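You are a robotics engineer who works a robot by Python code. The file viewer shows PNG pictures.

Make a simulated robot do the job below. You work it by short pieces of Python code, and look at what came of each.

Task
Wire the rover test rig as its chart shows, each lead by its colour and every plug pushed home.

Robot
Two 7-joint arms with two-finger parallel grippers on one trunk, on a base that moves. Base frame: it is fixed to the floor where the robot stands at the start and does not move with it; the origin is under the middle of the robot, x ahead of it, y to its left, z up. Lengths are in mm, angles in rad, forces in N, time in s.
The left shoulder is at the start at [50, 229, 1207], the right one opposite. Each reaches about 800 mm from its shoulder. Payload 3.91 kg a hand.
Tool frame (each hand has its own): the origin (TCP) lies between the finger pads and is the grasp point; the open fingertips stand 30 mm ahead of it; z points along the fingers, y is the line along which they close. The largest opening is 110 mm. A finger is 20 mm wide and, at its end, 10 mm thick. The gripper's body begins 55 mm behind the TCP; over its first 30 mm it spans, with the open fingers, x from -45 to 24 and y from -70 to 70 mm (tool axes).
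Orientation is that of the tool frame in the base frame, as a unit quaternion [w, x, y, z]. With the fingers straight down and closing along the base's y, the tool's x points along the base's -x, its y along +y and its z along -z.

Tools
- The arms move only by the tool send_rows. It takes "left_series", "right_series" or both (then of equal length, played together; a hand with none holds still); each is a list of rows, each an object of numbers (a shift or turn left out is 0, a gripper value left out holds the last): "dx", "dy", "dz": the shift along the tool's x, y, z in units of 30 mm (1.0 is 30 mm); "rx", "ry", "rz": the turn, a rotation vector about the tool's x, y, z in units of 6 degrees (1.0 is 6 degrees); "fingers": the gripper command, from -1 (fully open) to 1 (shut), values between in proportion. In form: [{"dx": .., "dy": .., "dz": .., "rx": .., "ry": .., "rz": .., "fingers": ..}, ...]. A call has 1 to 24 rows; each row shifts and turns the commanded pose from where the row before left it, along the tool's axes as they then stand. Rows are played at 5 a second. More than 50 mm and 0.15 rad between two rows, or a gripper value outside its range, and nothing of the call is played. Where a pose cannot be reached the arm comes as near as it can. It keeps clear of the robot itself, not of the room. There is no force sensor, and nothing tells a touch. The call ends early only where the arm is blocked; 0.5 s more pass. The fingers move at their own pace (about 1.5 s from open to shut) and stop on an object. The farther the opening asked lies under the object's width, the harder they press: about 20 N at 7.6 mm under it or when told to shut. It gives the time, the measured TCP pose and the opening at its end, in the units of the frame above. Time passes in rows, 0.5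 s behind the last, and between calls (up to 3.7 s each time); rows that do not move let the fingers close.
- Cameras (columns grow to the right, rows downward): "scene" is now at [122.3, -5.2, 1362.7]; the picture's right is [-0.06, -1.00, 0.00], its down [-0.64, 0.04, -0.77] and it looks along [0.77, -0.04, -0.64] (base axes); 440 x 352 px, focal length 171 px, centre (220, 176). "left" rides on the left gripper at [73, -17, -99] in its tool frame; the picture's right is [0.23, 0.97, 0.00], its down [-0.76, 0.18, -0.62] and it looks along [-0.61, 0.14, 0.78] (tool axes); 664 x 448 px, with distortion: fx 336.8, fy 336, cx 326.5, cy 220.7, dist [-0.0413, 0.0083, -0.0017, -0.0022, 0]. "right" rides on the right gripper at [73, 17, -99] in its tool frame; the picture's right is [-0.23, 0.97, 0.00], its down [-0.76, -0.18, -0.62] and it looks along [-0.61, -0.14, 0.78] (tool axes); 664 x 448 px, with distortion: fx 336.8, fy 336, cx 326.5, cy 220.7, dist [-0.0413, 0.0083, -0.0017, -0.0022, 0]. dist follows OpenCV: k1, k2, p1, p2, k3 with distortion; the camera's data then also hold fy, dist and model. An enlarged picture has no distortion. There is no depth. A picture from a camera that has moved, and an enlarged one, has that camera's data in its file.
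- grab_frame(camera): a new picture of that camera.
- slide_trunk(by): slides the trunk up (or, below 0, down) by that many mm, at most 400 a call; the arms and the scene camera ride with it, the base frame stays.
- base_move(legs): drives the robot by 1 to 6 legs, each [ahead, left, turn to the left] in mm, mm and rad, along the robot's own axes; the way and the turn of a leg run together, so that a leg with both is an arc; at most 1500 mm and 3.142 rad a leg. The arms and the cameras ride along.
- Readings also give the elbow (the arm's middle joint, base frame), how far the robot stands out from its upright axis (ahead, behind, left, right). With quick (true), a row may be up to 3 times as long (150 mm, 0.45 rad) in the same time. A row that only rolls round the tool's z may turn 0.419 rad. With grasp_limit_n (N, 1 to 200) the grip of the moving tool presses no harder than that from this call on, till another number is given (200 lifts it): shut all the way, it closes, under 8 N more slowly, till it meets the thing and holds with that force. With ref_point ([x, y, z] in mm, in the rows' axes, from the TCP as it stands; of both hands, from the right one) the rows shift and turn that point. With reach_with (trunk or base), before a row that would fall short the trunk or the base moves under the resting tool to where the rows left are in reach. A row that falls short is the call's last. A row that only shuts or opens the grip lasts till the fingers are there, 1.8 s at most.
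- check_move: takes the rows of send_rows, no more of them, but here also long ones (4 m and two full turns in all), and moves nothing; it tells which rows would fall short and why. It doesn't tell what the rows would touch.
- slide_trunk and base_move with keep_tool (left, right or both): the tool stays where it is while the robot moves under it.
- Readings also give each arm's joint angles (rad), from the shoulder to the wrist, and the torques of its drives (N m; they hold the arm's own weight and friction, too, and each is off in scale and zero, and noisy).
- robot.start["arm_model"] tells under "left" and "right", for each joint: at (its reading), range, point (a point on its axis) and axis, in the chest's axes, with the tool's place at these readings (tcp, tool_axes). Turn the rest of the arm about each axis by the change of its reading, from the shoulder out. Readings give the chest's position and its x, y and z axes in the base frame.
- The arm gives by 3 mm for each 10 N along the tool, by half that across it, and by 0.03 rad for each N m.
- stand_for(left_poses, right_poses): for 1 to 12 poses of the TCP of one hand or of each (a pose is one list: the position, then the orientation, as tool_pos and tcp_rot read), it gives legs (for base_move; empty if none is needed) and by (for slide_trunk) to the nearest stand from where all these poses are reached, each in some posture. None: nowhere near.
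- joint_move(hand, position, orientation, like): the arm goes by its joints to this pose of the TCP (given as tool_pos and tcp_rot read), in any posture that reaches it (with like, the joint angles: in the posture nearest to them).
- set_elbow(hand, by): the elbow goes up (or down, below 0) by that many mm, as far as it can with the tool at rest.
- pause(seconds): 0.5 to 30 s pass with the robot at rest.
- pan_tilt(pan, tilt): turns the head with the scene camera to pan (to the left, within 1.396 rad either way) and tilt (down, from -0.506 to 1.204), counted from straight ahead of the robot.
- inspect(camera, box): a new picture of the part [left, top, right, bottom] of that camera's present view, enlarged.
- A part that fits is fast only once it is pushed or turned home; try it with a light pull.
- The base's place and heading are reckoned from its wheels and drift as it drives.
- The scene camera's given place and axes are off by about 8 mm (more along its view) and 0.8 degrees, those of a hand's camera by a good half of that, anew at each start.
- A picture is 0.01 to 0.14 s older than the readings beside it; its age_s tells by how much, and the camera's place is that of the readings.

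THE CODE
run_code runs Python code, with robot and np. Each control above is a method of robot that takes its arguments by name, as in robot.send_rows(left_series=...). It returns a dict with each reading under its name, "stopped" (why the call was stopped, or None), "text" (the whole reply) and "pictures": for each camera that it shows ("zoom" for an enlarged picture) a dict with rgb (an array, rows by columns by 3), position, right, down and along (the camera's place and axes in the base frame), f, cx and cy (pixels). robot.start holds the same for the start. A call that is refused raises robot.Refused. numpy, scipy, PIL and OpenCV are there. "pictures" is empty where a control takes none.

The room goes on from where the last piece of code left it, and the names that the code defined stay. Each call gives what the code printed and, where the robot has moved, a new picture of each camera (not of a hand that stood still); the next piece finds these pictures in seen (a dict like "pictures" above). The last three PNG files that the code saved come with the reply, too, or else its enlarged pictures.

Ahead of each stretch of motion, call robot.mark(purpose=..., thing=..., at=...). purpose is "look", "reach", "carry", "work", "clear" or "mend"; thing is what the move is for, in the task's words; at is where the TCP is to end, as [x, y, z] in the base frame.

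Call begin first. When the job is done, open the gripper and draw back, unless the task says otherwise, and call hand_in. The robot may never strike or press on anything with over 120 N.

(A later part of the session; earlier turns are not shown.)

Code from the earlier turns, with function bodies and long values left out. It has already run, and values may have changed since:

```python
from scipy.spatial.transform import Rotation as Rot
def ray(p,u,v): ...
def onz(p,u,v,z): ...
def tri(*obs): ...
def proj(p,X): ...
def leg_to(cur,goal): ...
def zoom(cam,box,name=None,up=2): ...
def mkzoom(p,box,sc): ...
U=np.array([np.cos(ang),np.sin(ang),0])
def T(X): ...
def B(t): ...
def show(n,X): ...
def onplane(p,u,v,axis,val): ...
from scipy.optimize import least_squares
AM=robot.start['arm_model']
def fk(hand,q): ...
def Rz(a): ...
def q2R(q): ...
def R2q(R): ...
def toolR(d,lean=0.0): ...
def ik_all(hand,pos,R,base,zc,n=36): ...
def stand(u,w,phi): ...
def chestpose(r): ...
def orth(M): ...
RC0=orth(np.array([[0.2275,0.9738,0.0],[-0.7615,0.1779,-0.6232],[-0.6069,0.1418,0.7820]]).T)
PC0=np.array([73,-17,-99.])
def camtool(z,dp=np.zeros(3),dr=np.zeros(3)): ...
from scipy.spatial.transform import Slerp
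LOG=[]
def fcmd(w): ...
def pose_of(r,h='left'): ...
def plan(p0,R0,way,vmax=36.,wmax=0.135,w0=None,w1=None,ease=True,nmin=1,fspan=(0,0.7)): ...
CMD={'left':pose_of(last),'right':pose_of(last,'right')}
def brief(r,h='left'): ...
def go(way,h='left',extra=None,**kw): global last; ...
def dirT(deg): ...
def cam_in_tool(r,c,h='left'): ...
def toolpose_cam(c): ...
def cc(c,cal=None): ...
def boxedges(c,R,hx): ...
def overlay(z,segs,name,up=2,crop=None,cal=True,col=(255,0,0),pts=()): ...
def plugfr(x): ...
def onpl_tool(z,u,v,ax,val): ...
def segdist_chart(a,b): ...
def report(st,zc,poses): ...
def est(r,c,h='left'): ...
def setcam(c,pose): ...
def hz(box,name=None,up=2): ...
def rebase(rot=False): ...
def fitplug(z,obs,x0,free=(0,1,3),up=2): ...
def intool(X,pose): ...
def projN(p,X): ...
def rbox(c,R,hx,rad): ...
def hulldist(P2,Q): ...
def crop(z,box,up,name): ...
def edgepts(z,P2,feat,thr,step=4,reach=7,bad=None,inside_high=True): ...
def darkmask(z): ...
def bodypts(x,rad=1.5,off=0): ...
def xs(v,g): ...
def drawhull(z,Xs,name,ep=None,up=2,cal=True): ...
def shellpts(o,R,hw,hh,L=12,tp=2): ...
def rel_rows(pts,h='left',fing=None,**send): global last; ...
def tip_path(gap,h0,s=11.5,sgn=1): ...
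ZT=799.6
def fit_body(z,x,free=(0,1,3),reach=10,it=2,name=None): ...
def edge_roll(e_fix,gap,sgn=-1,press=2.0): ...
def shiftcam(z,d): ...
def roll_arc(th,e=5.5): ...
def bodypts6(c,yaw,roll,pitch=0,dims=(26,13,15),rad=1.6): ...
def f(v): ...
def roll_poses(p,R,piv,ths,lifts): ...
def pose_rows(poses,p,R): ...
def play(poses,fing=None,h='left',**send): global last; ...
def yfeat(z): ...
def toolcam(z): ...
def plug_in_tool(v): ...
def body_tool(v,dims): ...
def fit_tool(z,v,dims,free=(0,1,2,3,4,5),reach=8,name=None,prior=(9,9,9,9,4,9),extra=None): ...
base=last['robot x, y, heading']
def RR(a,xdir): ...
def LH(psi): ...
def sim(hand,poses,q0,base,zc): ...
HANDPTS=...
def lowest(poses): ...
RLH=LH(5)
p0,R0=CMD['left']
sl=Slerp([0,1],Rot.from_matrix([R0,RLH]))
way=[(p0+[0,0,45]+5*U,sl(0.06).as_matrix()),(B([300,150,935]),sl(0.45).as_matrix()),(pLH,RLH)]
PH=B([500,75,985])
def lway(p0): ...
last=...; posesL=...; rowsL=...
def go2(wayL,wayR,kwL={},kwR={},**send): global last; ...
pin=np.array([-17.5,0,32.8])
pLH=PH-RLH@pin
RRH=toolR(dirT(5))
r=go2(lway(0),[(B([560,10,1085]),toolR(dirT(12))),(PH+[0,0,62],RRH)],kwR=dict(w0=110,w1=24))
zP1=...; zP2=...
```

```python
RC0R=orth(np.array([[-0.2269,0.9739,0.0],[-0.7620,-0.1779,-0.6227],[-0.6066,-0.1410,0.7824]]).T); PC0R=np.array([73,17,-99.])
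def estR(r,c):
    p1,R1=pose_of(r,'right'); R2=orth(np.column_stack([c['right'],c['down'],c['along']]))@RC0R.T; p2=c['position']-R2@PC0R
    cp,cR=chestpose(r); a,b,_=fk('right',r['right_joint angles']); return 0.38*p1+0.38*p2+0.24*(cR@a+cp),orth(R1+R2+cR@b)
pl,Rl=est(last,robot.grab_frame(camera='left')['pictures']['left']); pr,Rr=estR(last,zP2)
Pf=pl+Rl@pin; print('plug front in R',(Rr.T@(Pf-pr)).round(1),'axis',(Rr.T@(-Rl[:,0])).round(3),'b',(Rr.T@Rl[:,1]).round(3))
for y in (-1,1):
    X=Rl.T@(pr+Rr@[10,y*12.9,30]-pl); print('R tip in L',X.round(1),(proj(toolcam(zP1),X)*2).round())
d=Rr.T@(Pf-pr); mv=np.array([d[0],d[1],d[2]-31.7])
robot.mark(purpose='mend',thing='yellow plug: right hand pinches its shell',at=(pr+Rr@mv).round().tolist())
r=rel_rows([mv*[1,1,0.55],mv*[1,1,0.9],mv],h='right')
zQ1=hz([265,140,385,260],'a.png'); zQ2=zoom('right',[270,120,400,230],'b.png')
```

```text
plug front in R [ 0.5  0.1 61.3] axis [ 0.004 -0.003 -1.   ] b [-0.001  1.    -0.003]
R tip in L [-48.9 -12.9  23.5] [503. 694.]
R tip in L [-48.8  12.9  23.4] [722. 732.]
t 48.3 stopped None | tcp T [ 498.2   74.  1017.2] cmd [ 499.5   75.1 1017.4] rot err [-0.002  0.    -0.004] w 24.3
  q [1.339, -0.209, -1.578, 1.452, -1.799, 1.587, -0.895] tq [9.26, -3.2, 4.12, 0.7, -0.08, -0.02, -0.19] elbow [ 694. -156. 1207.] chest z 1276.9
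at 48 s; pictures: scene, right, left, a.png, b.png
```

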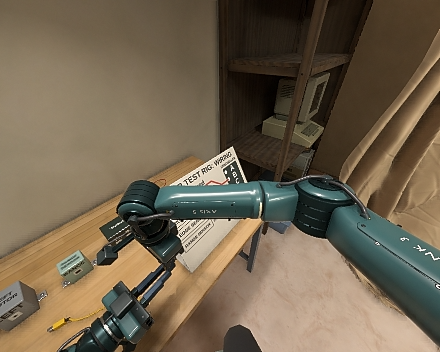

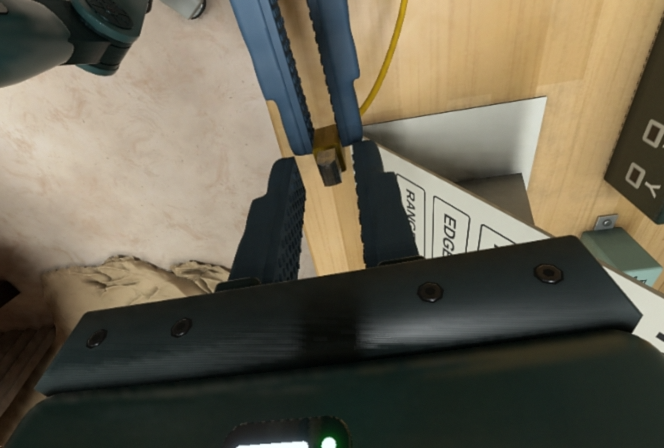

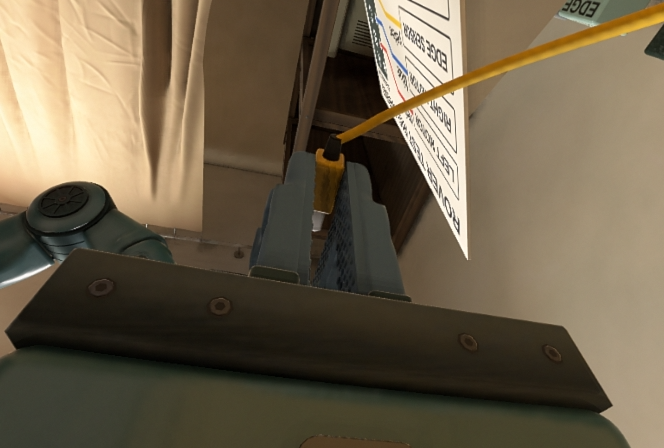

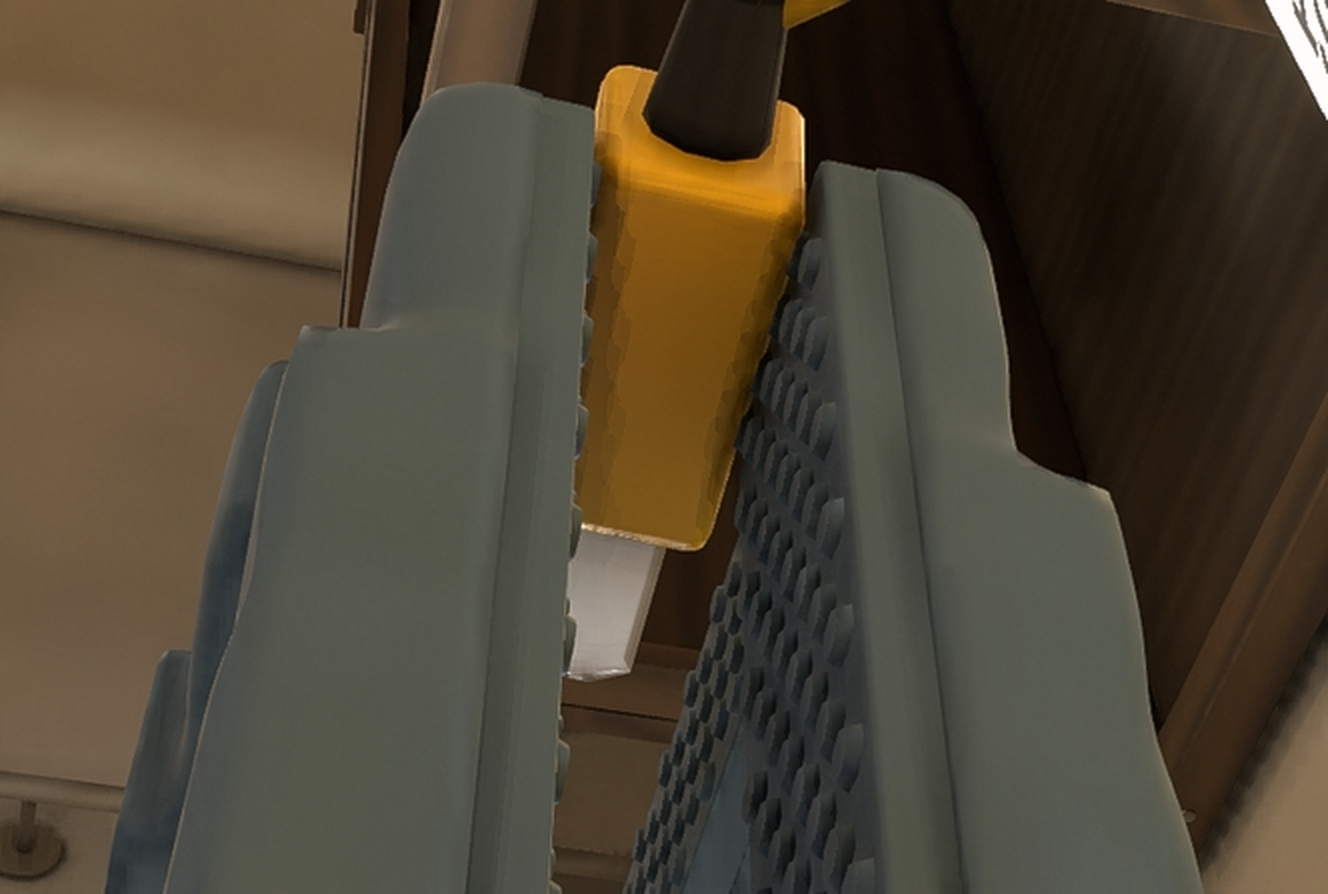

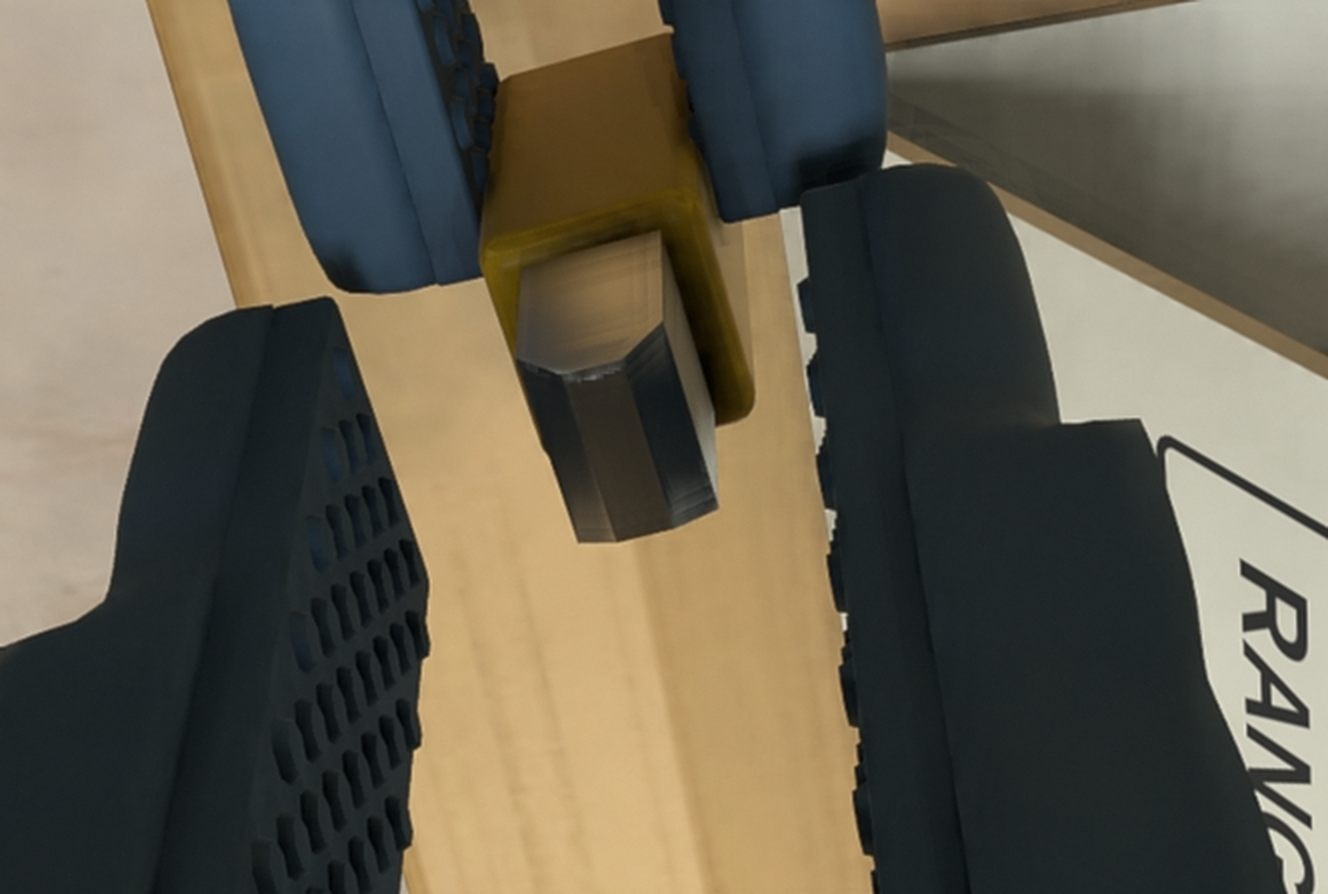

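```python
r=rel_rows([(1,0.2,1),(1,0.2,1)],h='right',fing=[fcmd(16),1.0])
if 5<r['right_gripper_width']<9.5:
    r=rel_rows([(0,0,0)],fing=[fcmd(30)])
    rowsR=[dict(rz=3.75)]*4; rowsL=[dict(dz=2.3/30)]*4
    robot.mark(purpose='mend',thing='yellow plug: quarter turn',at=CMD['right'][0].round().tolist())
    r=robot.send_rows(left_series=rowsL,right_series=rowsR); last=r; LOG.append(r)
    CMD['right']=(CMD['right'][0],CMD['right'][1]@Rz(np.pi/2)); CMD['left']=(CMD['left'][0]+CMD['left'][1]@[0,0,9.2],CMD['left'][1])
    brief(r); brief(r,'right')
    zR1=hz([235,105,395,255],'a.png'); zR2=zoom('right',[270,120,400,230],'b.png')
```

```text
t 49.2 stopped None | tcp T [ 497.7   74.1 1018. ] cmd [ 498.5   75.2 1016.4] rot err [0.    0.    0.001] w 7.1
  q [1.339, -0.211, -1.58, 1.452, -1.801, 1.583, -0.897] tq [8.75, -3.37, 4.21, 1.02, 0.38, 0.14, -0.15] elbow [ 688. -155. 1207.] chest z 1276.9
t 49.8 stopped None | tcp T [465.4  73.1 967.8] cmd [467.3  72.1 967.5] rot err [-0.    -0.004 -0.006] w 30.1
  q [-0.754, 0.372, -0.038, 2.135, -0.77, 0.422, 0.977] tq [-0.93, 2.29, 0.28, 7.41, 0.39, 0.54, -0.06] elbow [  16.  -71. 1053.] chest z 1276.9
t 51.1 stopped None | tcp T [477.   72.7 969.4] cmd [476.5  72.9 967.5] rot err [-0.    -0.004 -0.006] w 30.1
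  q [-0.716, 0.379, -0.07, 2.126, -0.782, 0.389, 0.988] tq [-0.68, 2.37, 0.24, 7.41, 0.4, 0.6, -0.08] elbow [  22.  -60. 1048.] chest z 1278.7
t 51.1 stopped None | tcp T [ 496.9   74.  1016. ] cmd [ 498.5   75.2 1016.4] rot err [ 0.005  0.004 -0.001] w 7.1
  q [1.215, -0.211, -1.471, 1.456, -1.937, 1.691, 0.639] tq [9.78, -4.43, 3.83, 1.7, -0.03, 0.05, -0.26] elbow [ 682. -164. 1176.] chest z 1278.7
at 52 s; pictures: scene, right, left, a.png, b.png
```

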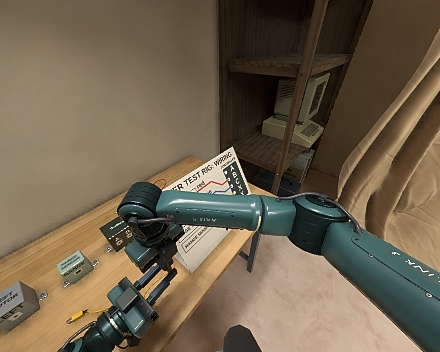

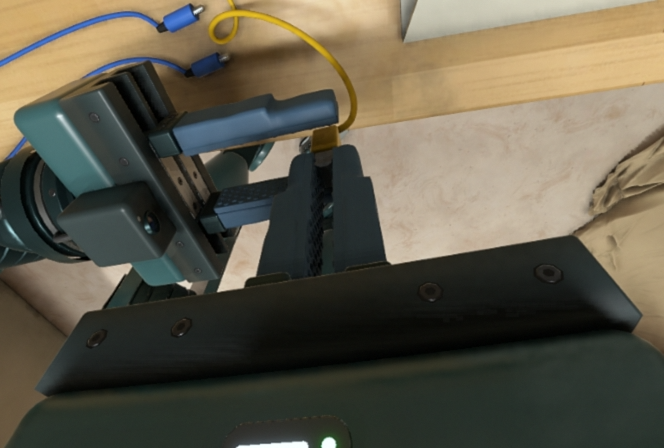

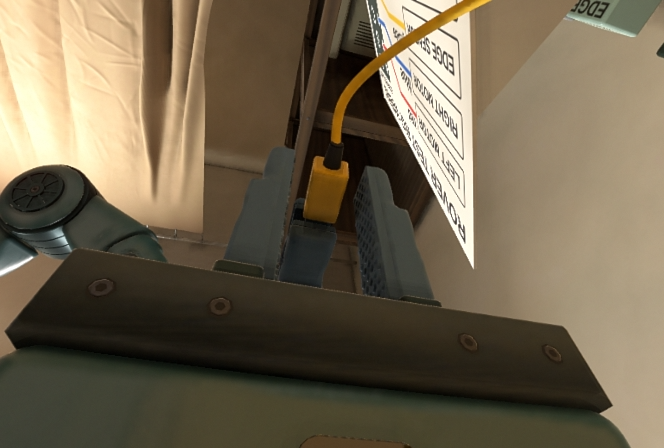

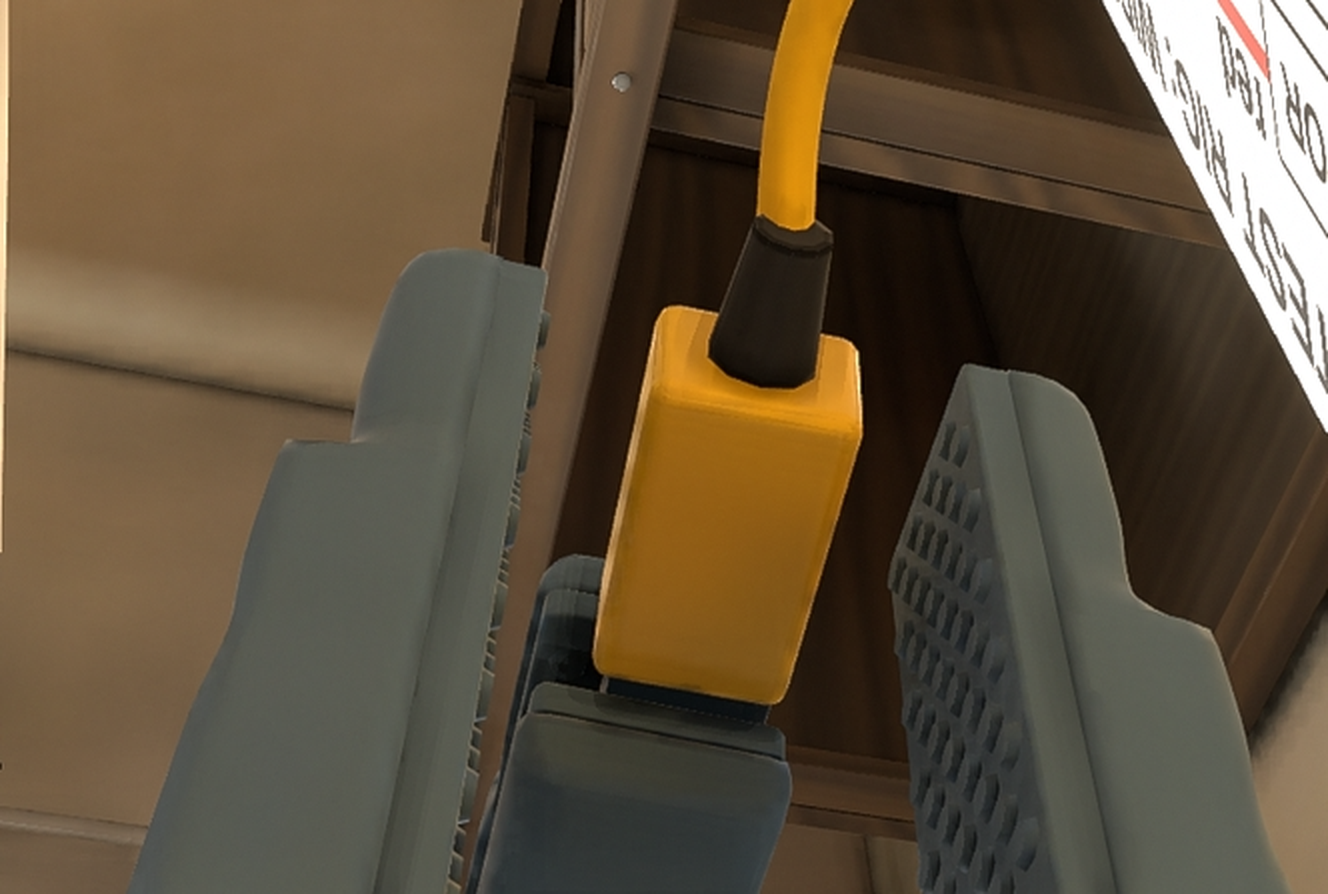

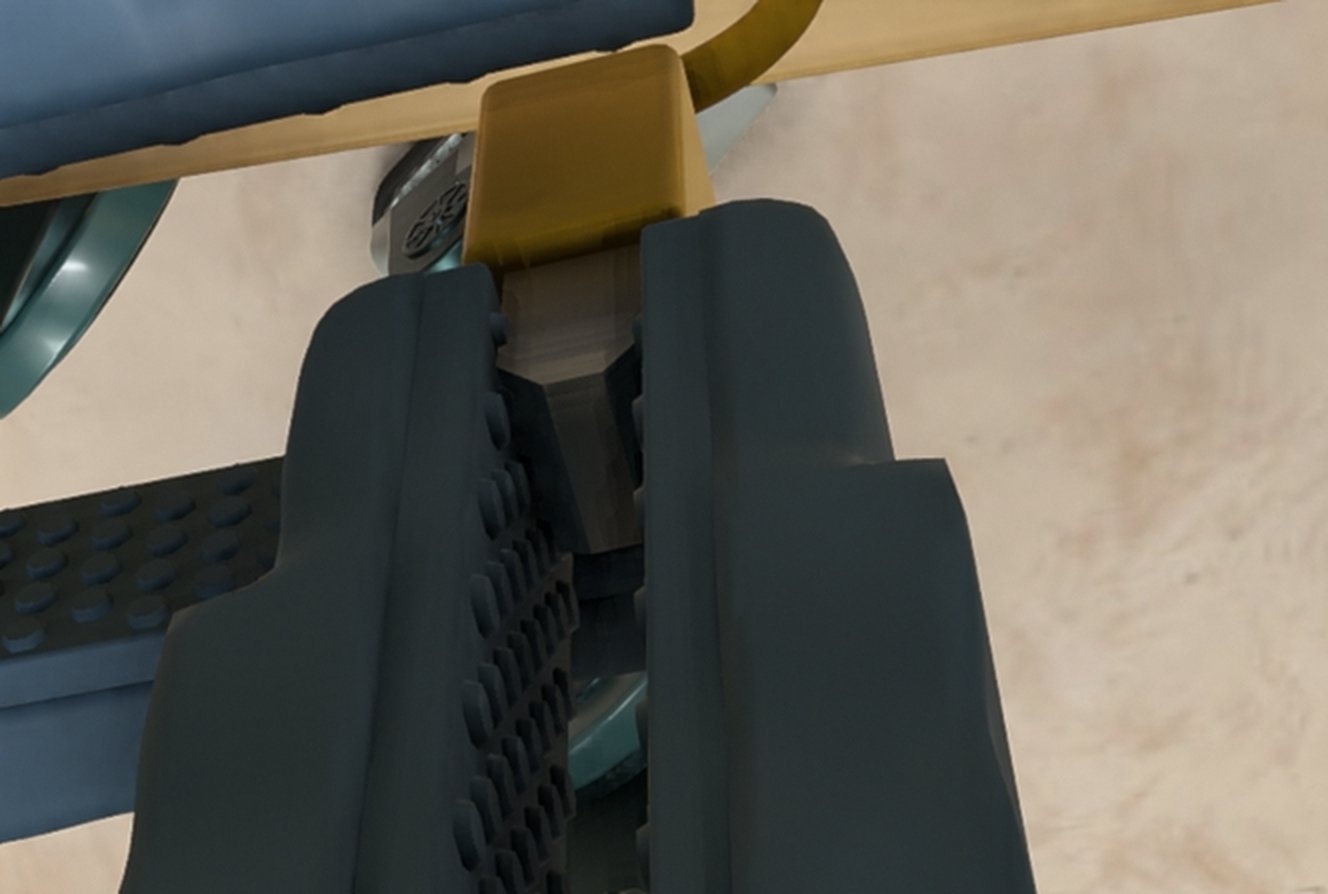

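```python
vR=fit_tool(zR1,[-15.5,1,22,0,0,0],(26,15,13),free=(0,1,2,3),reach=12,name='a.png')
vR=fit_tool(zR1,vR,(26,15,13),reach=5)
pl,Rl=est(last,robot.grab_frame(camera='left')['pictures']['left']); pr,Rr=estR(last,zR2)
print('R axis point in L',(Rl.T@(pr+Rr@[0,0,31.8]-pl)).round(1),'R z in L',(Rl.T@Rr[:,2]).round(3),'R x in L',(Rl.T@Rr[:,0]).round(3))
zoom('scene',[55,295,115,343],'b.png',2);
```

```text
in tool [-14.38   0.54  20.53   2.07   0.     0.  ] 92 res 1.13
in tool [-14.97   0.53  21.25   1.74  -0.56  -1.77] 93 res 0.94
R axis point in L [-14.8  -0.2  20.5] R z in L [ 1.     0.002 -0.01 ] R x in L [-0.002  1.    -0.005]
at 52 s; pictures: a.png, b.png
```

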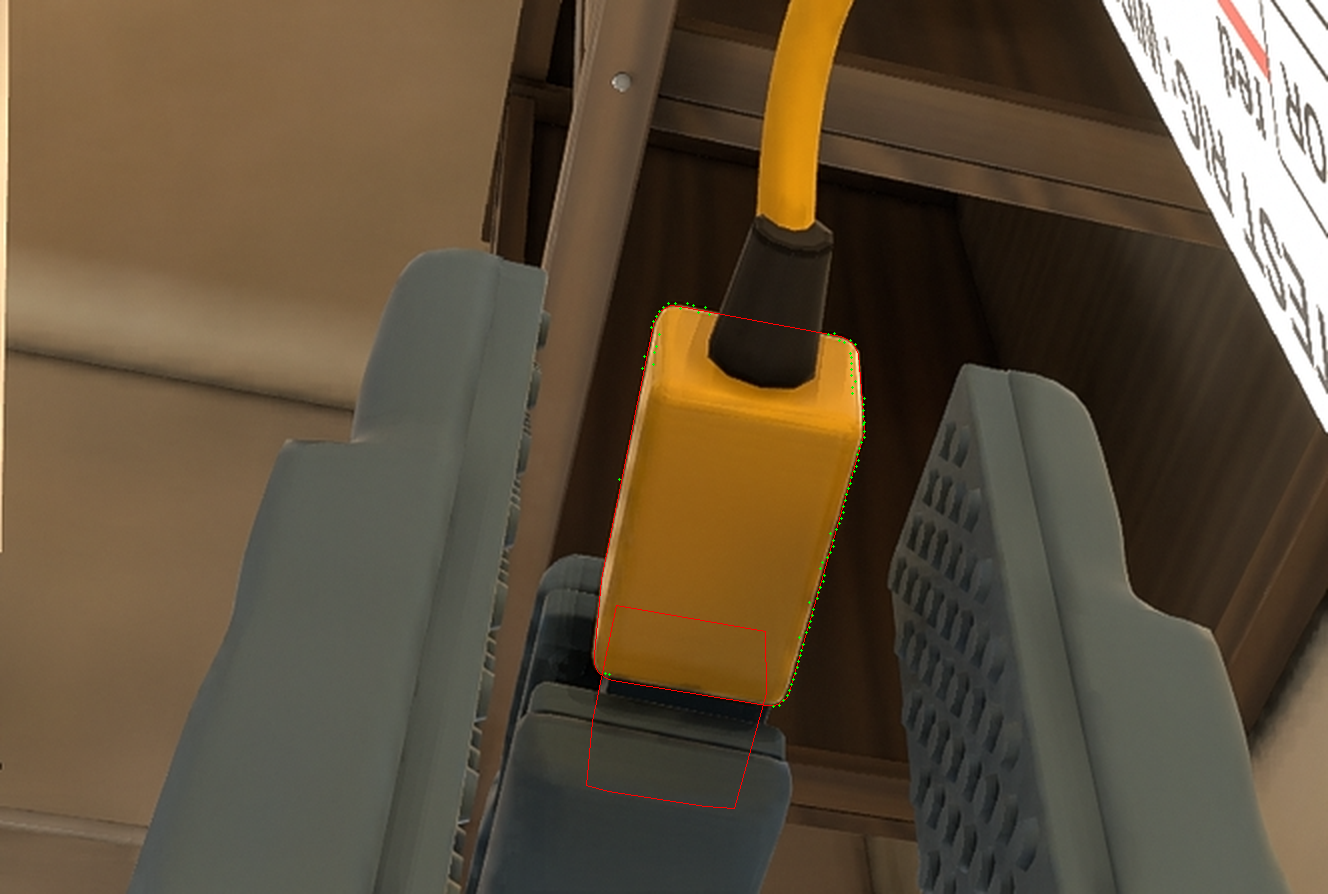

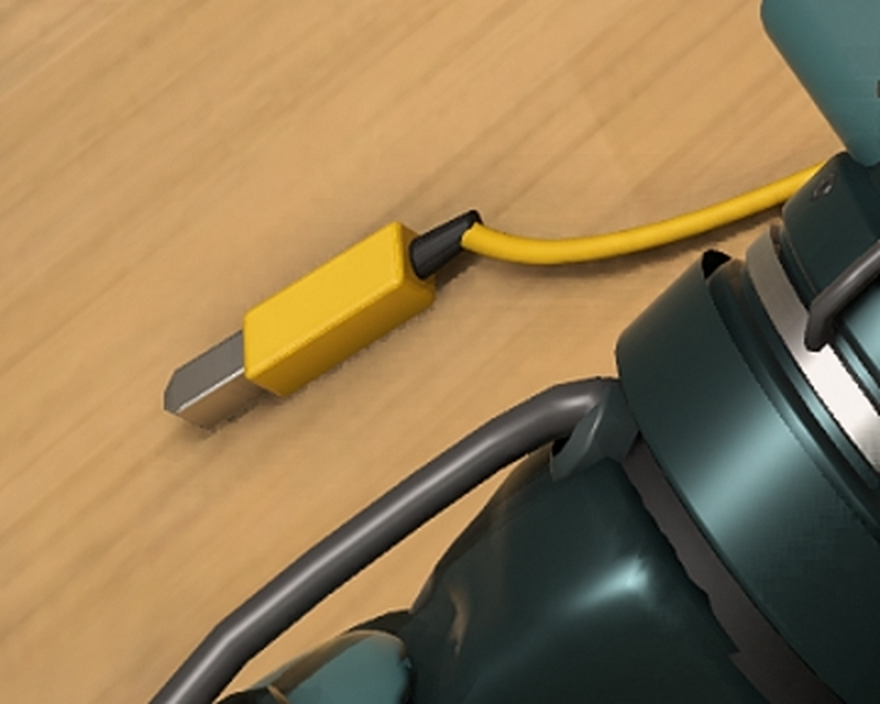

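```python
PR=dict(seen)
zc_=hz([440,220,510,290],None)
r=rel_rows([(1,0.4,0),(1,0.4,0)],fing=[fcmd(22),1.0])
assert 12<r['left_gripper_width']<15.6
r=rel_rows([(0,0,0)],h='right',fing=[fcmd(24)])
pw=B([630,-80,1085])
robot.mark(purpose='clear',thing='yellow plug (right hand lets go)',at=pw.round().tolist())
pr,Rr=CMD['right']
r=go([(pr+[0,0,35],Rr),(B([545,15,1080]),toolR(dirT(-55))),(pw,toolR(dirT(5)))],h='right')
zS1=hz([265,130,385,260]); vS=fit_tool(zS1,[-15.9,0,21,0,0,0],(26,15,13),free=(0,1,2,4),name='a.png')
zS2=zoom('scene',[110,165,190,280],'b.png',2)
zS3=hz([430,215,510,295],'c.png',1)
```

```text
t 52.4 stopped None | tcp T [477.3  73.2 969. ] cmd [476.5  73.3 966.5] rot err [-0.002 -0.007 -0.004] w 14.4
  q [-0.712, 0.38, -0.07, 2.124, -0.78, 0.389, 0.988] tq [-1.15, 2.21, 0.17, 6.6, 0.23, 0.58, -0.16] elbow [  27.  -63. 1048.] chest z 1278.6
t 53.2 stopped None | tcp T [ 498.2   74.8 1017.1] cmd [ 498.5   75.2 1016.4] rot err [ 0.003  0.002 -0.006] w 24.0
  q [1.216, -0.211, -1.471, 1.454, -1.937, 1.693, 0.641] tq [9.0, -4.2, 3.83, 1.05, -0.03, 0.01, -0.15] elbow [ 682. -164. 1176.] chest z 1278.6
t 56.5 stopped None | tcp T [ 628.9  -79.1 1086.1] cmd [ 630.  -80. 1085.] rot err [ 0.004 -0.004 -0.001] w 24.0
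  q [1.449, 0.452, -1.443, 2.089, -1.632, 1.688, -0.932] tq [10.06, -1.33, 4.4, -0.61, 0.08, 0.09, -0.12] elbow [ 813. -315. 1243.] chest z 1273.7
in tool [-14.29  -0.31  18.72   0.    -4.04   0.  ] 55 res 1.24
at 56 s; pictures: scene, right, left, a.png, b.png, c.png
```

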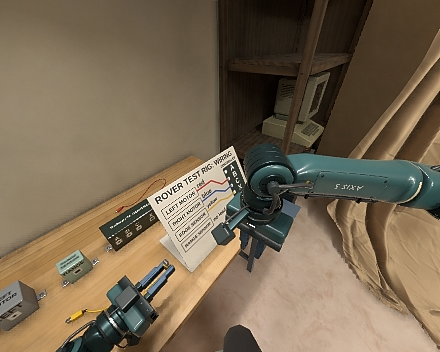

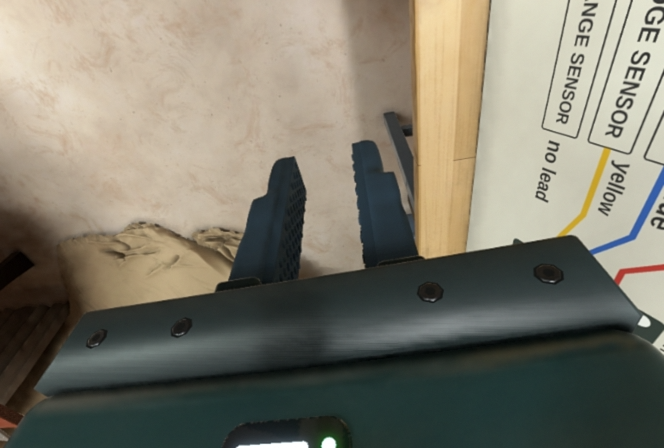

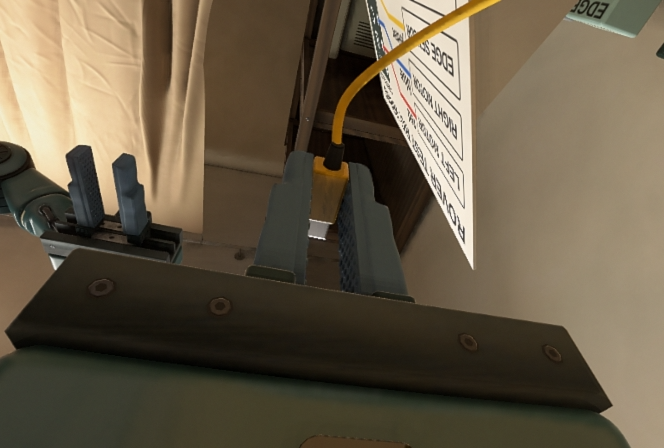

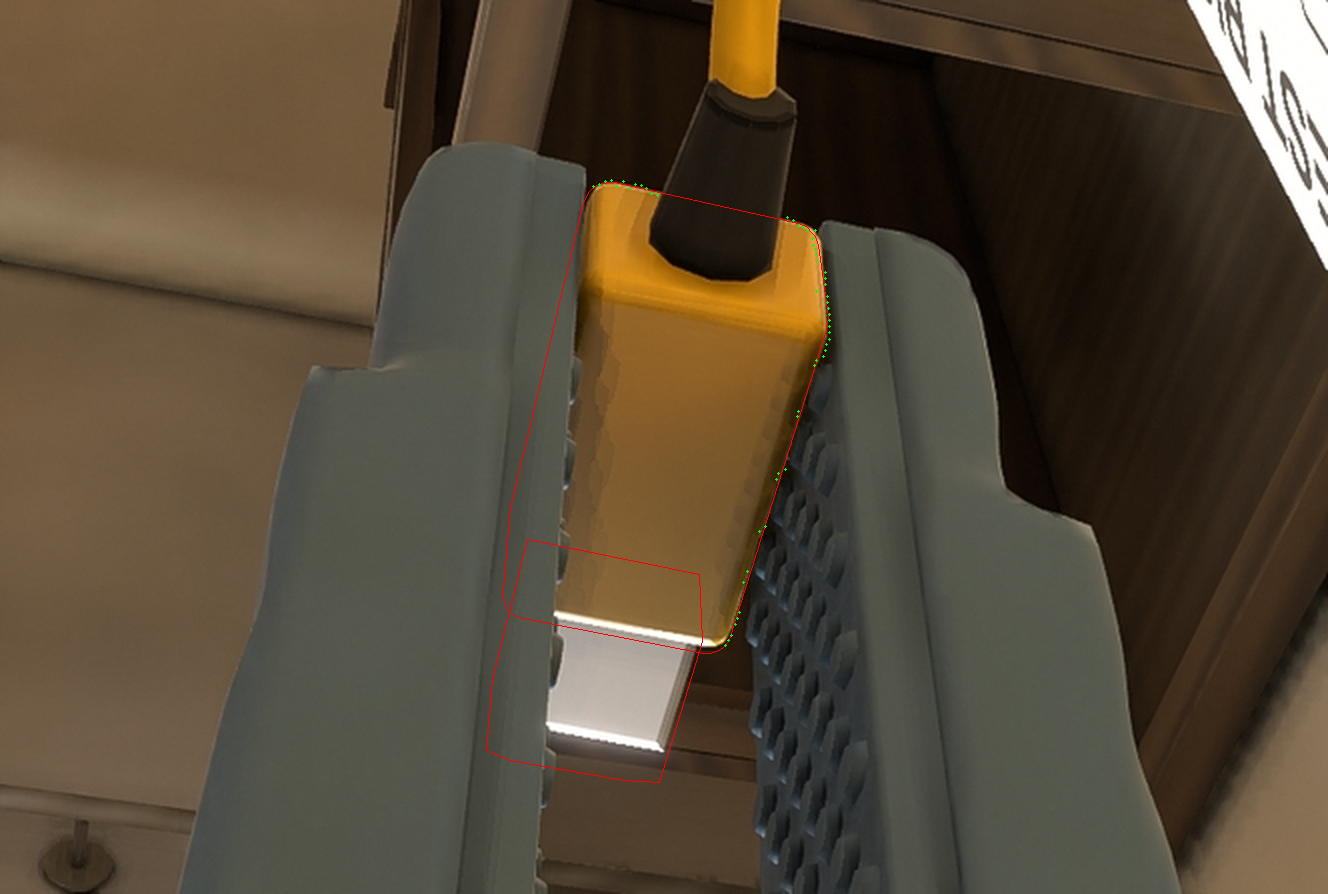

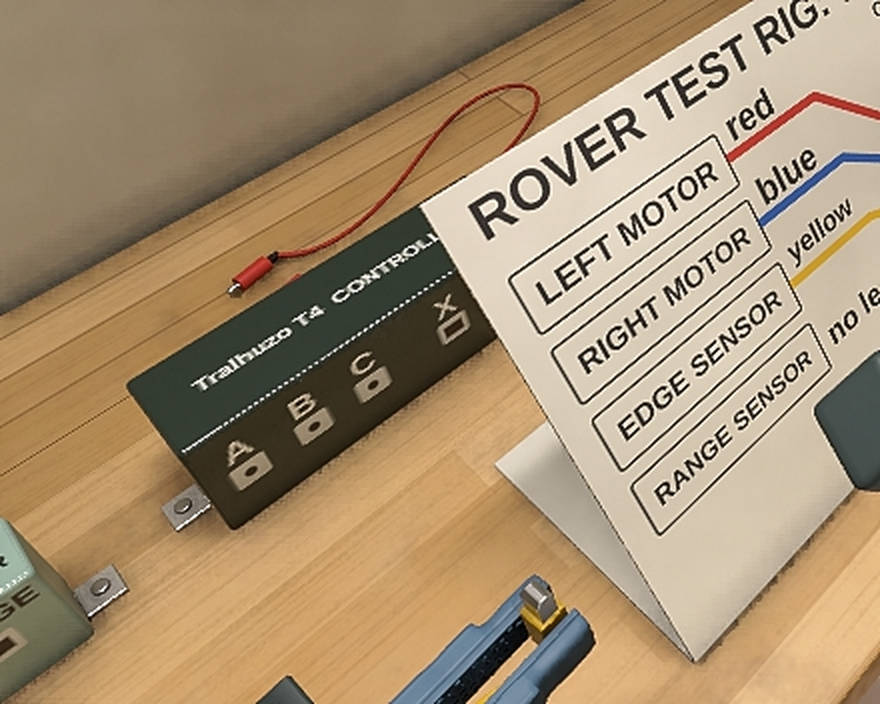

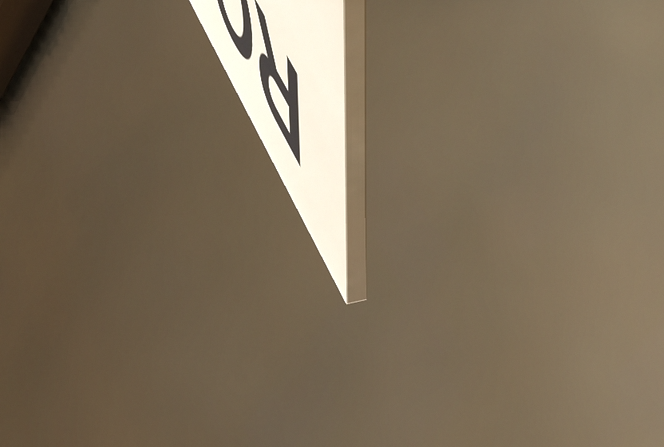

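```python
pl,Rl=toolpose_cam(zS1); tip=pl+Rl@[-15.5-12,0,20.8]
def f(v):
    return proj(shiftcam(zS2,v[0]*zS2['right']+v[1]*zS2['down']),tip)-np.array([533,589])/2
v_=least_squares(f,[0,0]).x; print(v_); zS2c=shiftcam(zS2,v_[0]*zS2['right']+v_[1]*zS2['down'])
X,e=tri((zS2c,420/2,204/2),(cc(zS3),347,303)); print('chart tl',T(X).round(),e)
show('chart bl',onz(zS2c,694/2,660/2,ZT)); show('base back',onz(zS2c,495/2,466/2,ZT+2)); show('ctrl bl',onz(zS2c,233/2,528/2,ZT)); show('ctrl bottom',onz(zS2c,497/2,340/2,ZT))
for n,uv in dict(A=(251,470),B=(313,427),C=(373,384),X=(453,328)).items(): show(n,onz(zS2c,uv[0]/2,uv[1]/2,ZT+40))
show('red tip',onz(zS2c,232/2,292/2,ZT+7)); show('red boot',onz(zS2c,279/2,254/2,ZT+7))
zc2=zoom('scene',[110,270,165,314],'a.png',2)
```

```text
[-1.3662384   0.40979013]
chart tl [ 560.  237. 1069.] [0.9, 0.9]
chart bl [566.  83. 800.]
base back [560. 274. 802.]
ctrl bl [427. 363. 800.]
ctrl bottom [620. 365. 800.]
A [451. 359. 840.]
B [490. 360. 840.]
C [533. 362. 840.]
X [593. 363. 840.]
red tip [509. 552. 807.]
red boot [551. 564. 807.]
at 56 s; pictures: a.png
```

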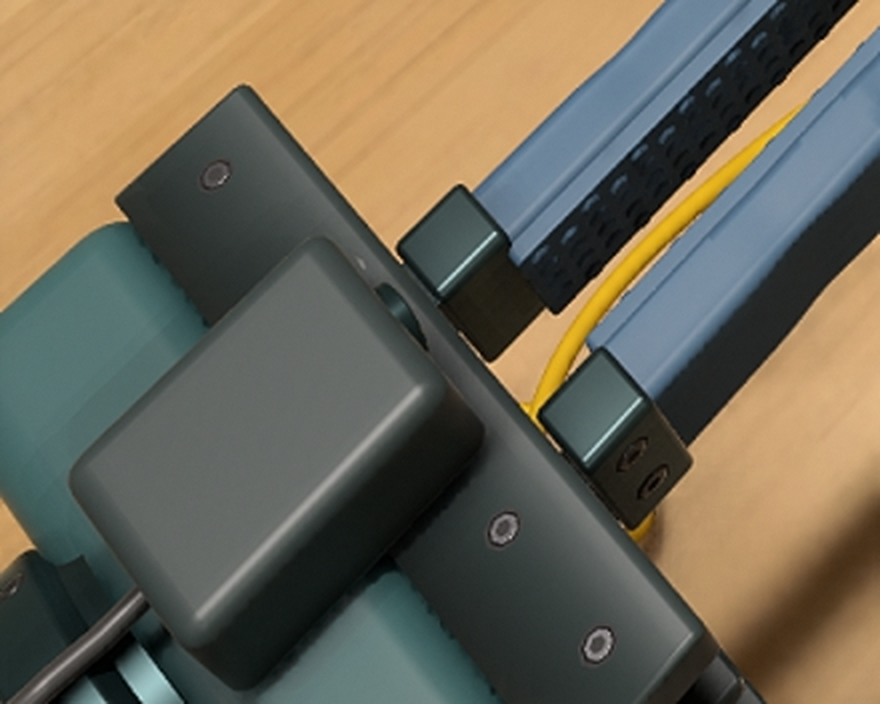

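```python
CH=dict(u0=558,u1=1000,b=np.array([85,800.]),t=np.array([240,1069.]),gus=(648,910))
def chart_dist(X):
    t=np.array([T(x) for x in np.atleast_2d(X)]); u=np.clip(t[:,0],CH['u0'],CH['u1']); v=CH['t']-CH['b']
    k=np.clip((t[:,1:]-CH['b'])@v/(v@v),0,1); d=np.hypot(t[:,0]-u,np.linalg.norm(t[:,1:]-CH['b']-k[:,None]*v,axis=1))
    for g in CH['gus']:
        a=np.array([266,800.]); b=np.array([214,1010.]); v=b-a; k=np.clip((t[:,1:]-a)@v/(v@v),0,1); e=t[:,1:]-a-k[:,None]*v
        dd=np.where(e[:,0]<0,np.where(t[:,2]<1010,0,np.linalg.norm(e,axis=1)),np.linalg.norm(e,axis=1))
        dd=np.where(t[:,1]<CH['b'][0]+(t[:,2]-800)*155/269,1e3,dd)
        d=np.minimum(d,np.hypot(t[:,0]-g,dd))
    return d
camc=PC0+[3,-1,-3]-12*RC0[:,2]
HP=np.array([camc+RC0@np.array([a*19,b*19,c*14]) for a in(-1,0,1) for b in(-1,0,1) for c in(-1,1)]+[[x,y,z] for x in(-45,-10,28) for y in(-62,0,62) for z in(-55,-85,-115)]+[[x,y,z] for x in(-10,10) for y in(-22,22) for z in (30,0,-30)]+[[60,y,z] for y in(-20,0) for z in(-140,-170)],float)
def segd(a,b): return chart_dist(a+np.linspace(0,1,25)[:,None]*(b-a)).min()
def pathcheck(poses,q0=None,base_=None,zc=None,step=2):
    base_=base_ or last['robot x, y, heading']; zc=zc or last['chest position'][2]
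    Q=sim('left',poses,q0 or last['left_joint angles'],base_,zc); Rb=Rz(base_[2]); o=np.array([base_[0],base_[1],zc])
    for i in list(range(0,len(poses)-1,step))+[len(poses)-1]:
        p,R=poses[i]; pts=[Rb@x+o for x in fk('left',Q[i])[2]]; H=p+HP@R.T
        print(i,T(p).round(),'hand',round(chart_dist(H).min()),'low',round(H[:,2].min()-ZT),'wrist',round(chart_dist(pts[5])[0]),'fore',round(segd(pts[3],pts[5])),'upper',round(segd(pts[1],pts[3])),'elb',T(pts[3]).round(),Q[i].round(1))
rebase(rot=True)
RI=toolR(dirT(91)); p0,R0=CMD['left']; sl=Slerp([0,1],Rot.from_matrix([R0,RI]))
way=[(B([468,200,935]),sl(0.55).as_matrix()),(B([478,285,882]),sl(0.92).as_matrix()),(B([505,314,868]),RI)]
rows,poses=plan(p0,R0,way); pathcheck(poses); print(robot.check_move(left_series=rows)['text'])
```

```text
0 [476.  81. 968.] hand 81 low 62 wrist 292 fore 292 upper 479 elb [  17.  -49. 1048.] [-0.7  0.4 -0.1  2.2 -0.8  0.3  1. ]
2 [472. 110. 964.] hand 71 low 81 wrist 292 fore 292 upper 479 elb [   3.    8. 1067.] [-0.7  0.6 -0.2  2.3 -0.6 -0.1  1.2]
4 [469. 139. 956.] hand 63 low 102 wrist 281 fore 281 upper 479 elb [   9.   63. 1082.] [-0.6  0.8 -0.2  2.3 -0.4 -0.4  1.2]
6 [468. 167. 947.] hand 51 low 117 wrist 259 fore 259 upper 477 elb [  28.  103. 1088.] [-0.4  0.9 -0.3  2.3 -0.1 -0.7  1.2]
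8 [468. 196. 937.] hand 64 low 103 wrist 228 fore 228 upper 470 elb [  53.  130. 1085.] [-0.3  0.9 -0.3  2.3  0.2 -1.   1.2]
10 [468. 223. 923.] hand 51 low 88 wrist 190 fore 190 upper 456 elb [  83.  146. 1074.] [-0.1  0.9 -0.3  2.2  0.4 -1.2  1.2]
12 [469. 251. 905.] hand 53 low 69 wrist 146 fore 146 upper 432 elb [ 121.  157. 1061.] [ 0.1  0.8 -0.4  2.   0.6 -1.4  1.2]
14 [477. 281. 884.] hand 46 low 52 wrist 105 fore 105 upper 391 elb [ 170.  167. 1052.] [ 0.3  0.7 -0.4  1.7  0.7 -1.5  1.2]
16 [505. 314. 868.] hand 23 low 38 wrist 92 fore 92 upper 324 elb [ 237.  177. 1054.] [ 0.5  0.6 -0.5  1.4  0.7 -1.6  1.2]
every row is in reach
at 56 s; pictures: scene
```

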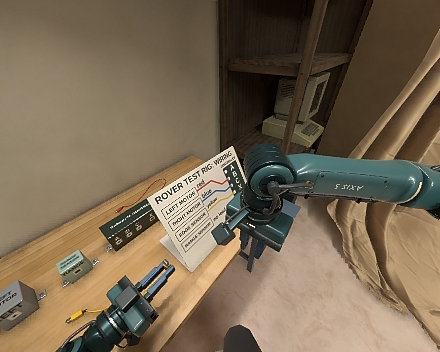

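```python
robot.mark(purpose='carry',thing='yellow plug to controller socket X',at=B([593,330,861]).round().tolist())
r=go(way)
zT1=hz([60,130,400,310],'a.png'); zT2=hz([270,140,390,270],'b.png'); rT=last; PT=dict(seen)
zT3=hz([70,150,230,260],'c.png')
```

```text
t 60.4 stopped None | tcp T [503.8 314.1 865.2] cmd [505. 314. 868.] rot err [-0.     0.007  0.   ] w 14.0
  q [0.522, 0.621, -0.51, 1.339, 0.754, -1.599, 1.173] tq [10.64, 5.83, 2.91, 5.72, -0.03, 0.17, -0.03] elbow [ 236.  181. 1063.] chest z 1277.5
at 60 s; pictures: scene, left, a.png, b.png, c.png
```

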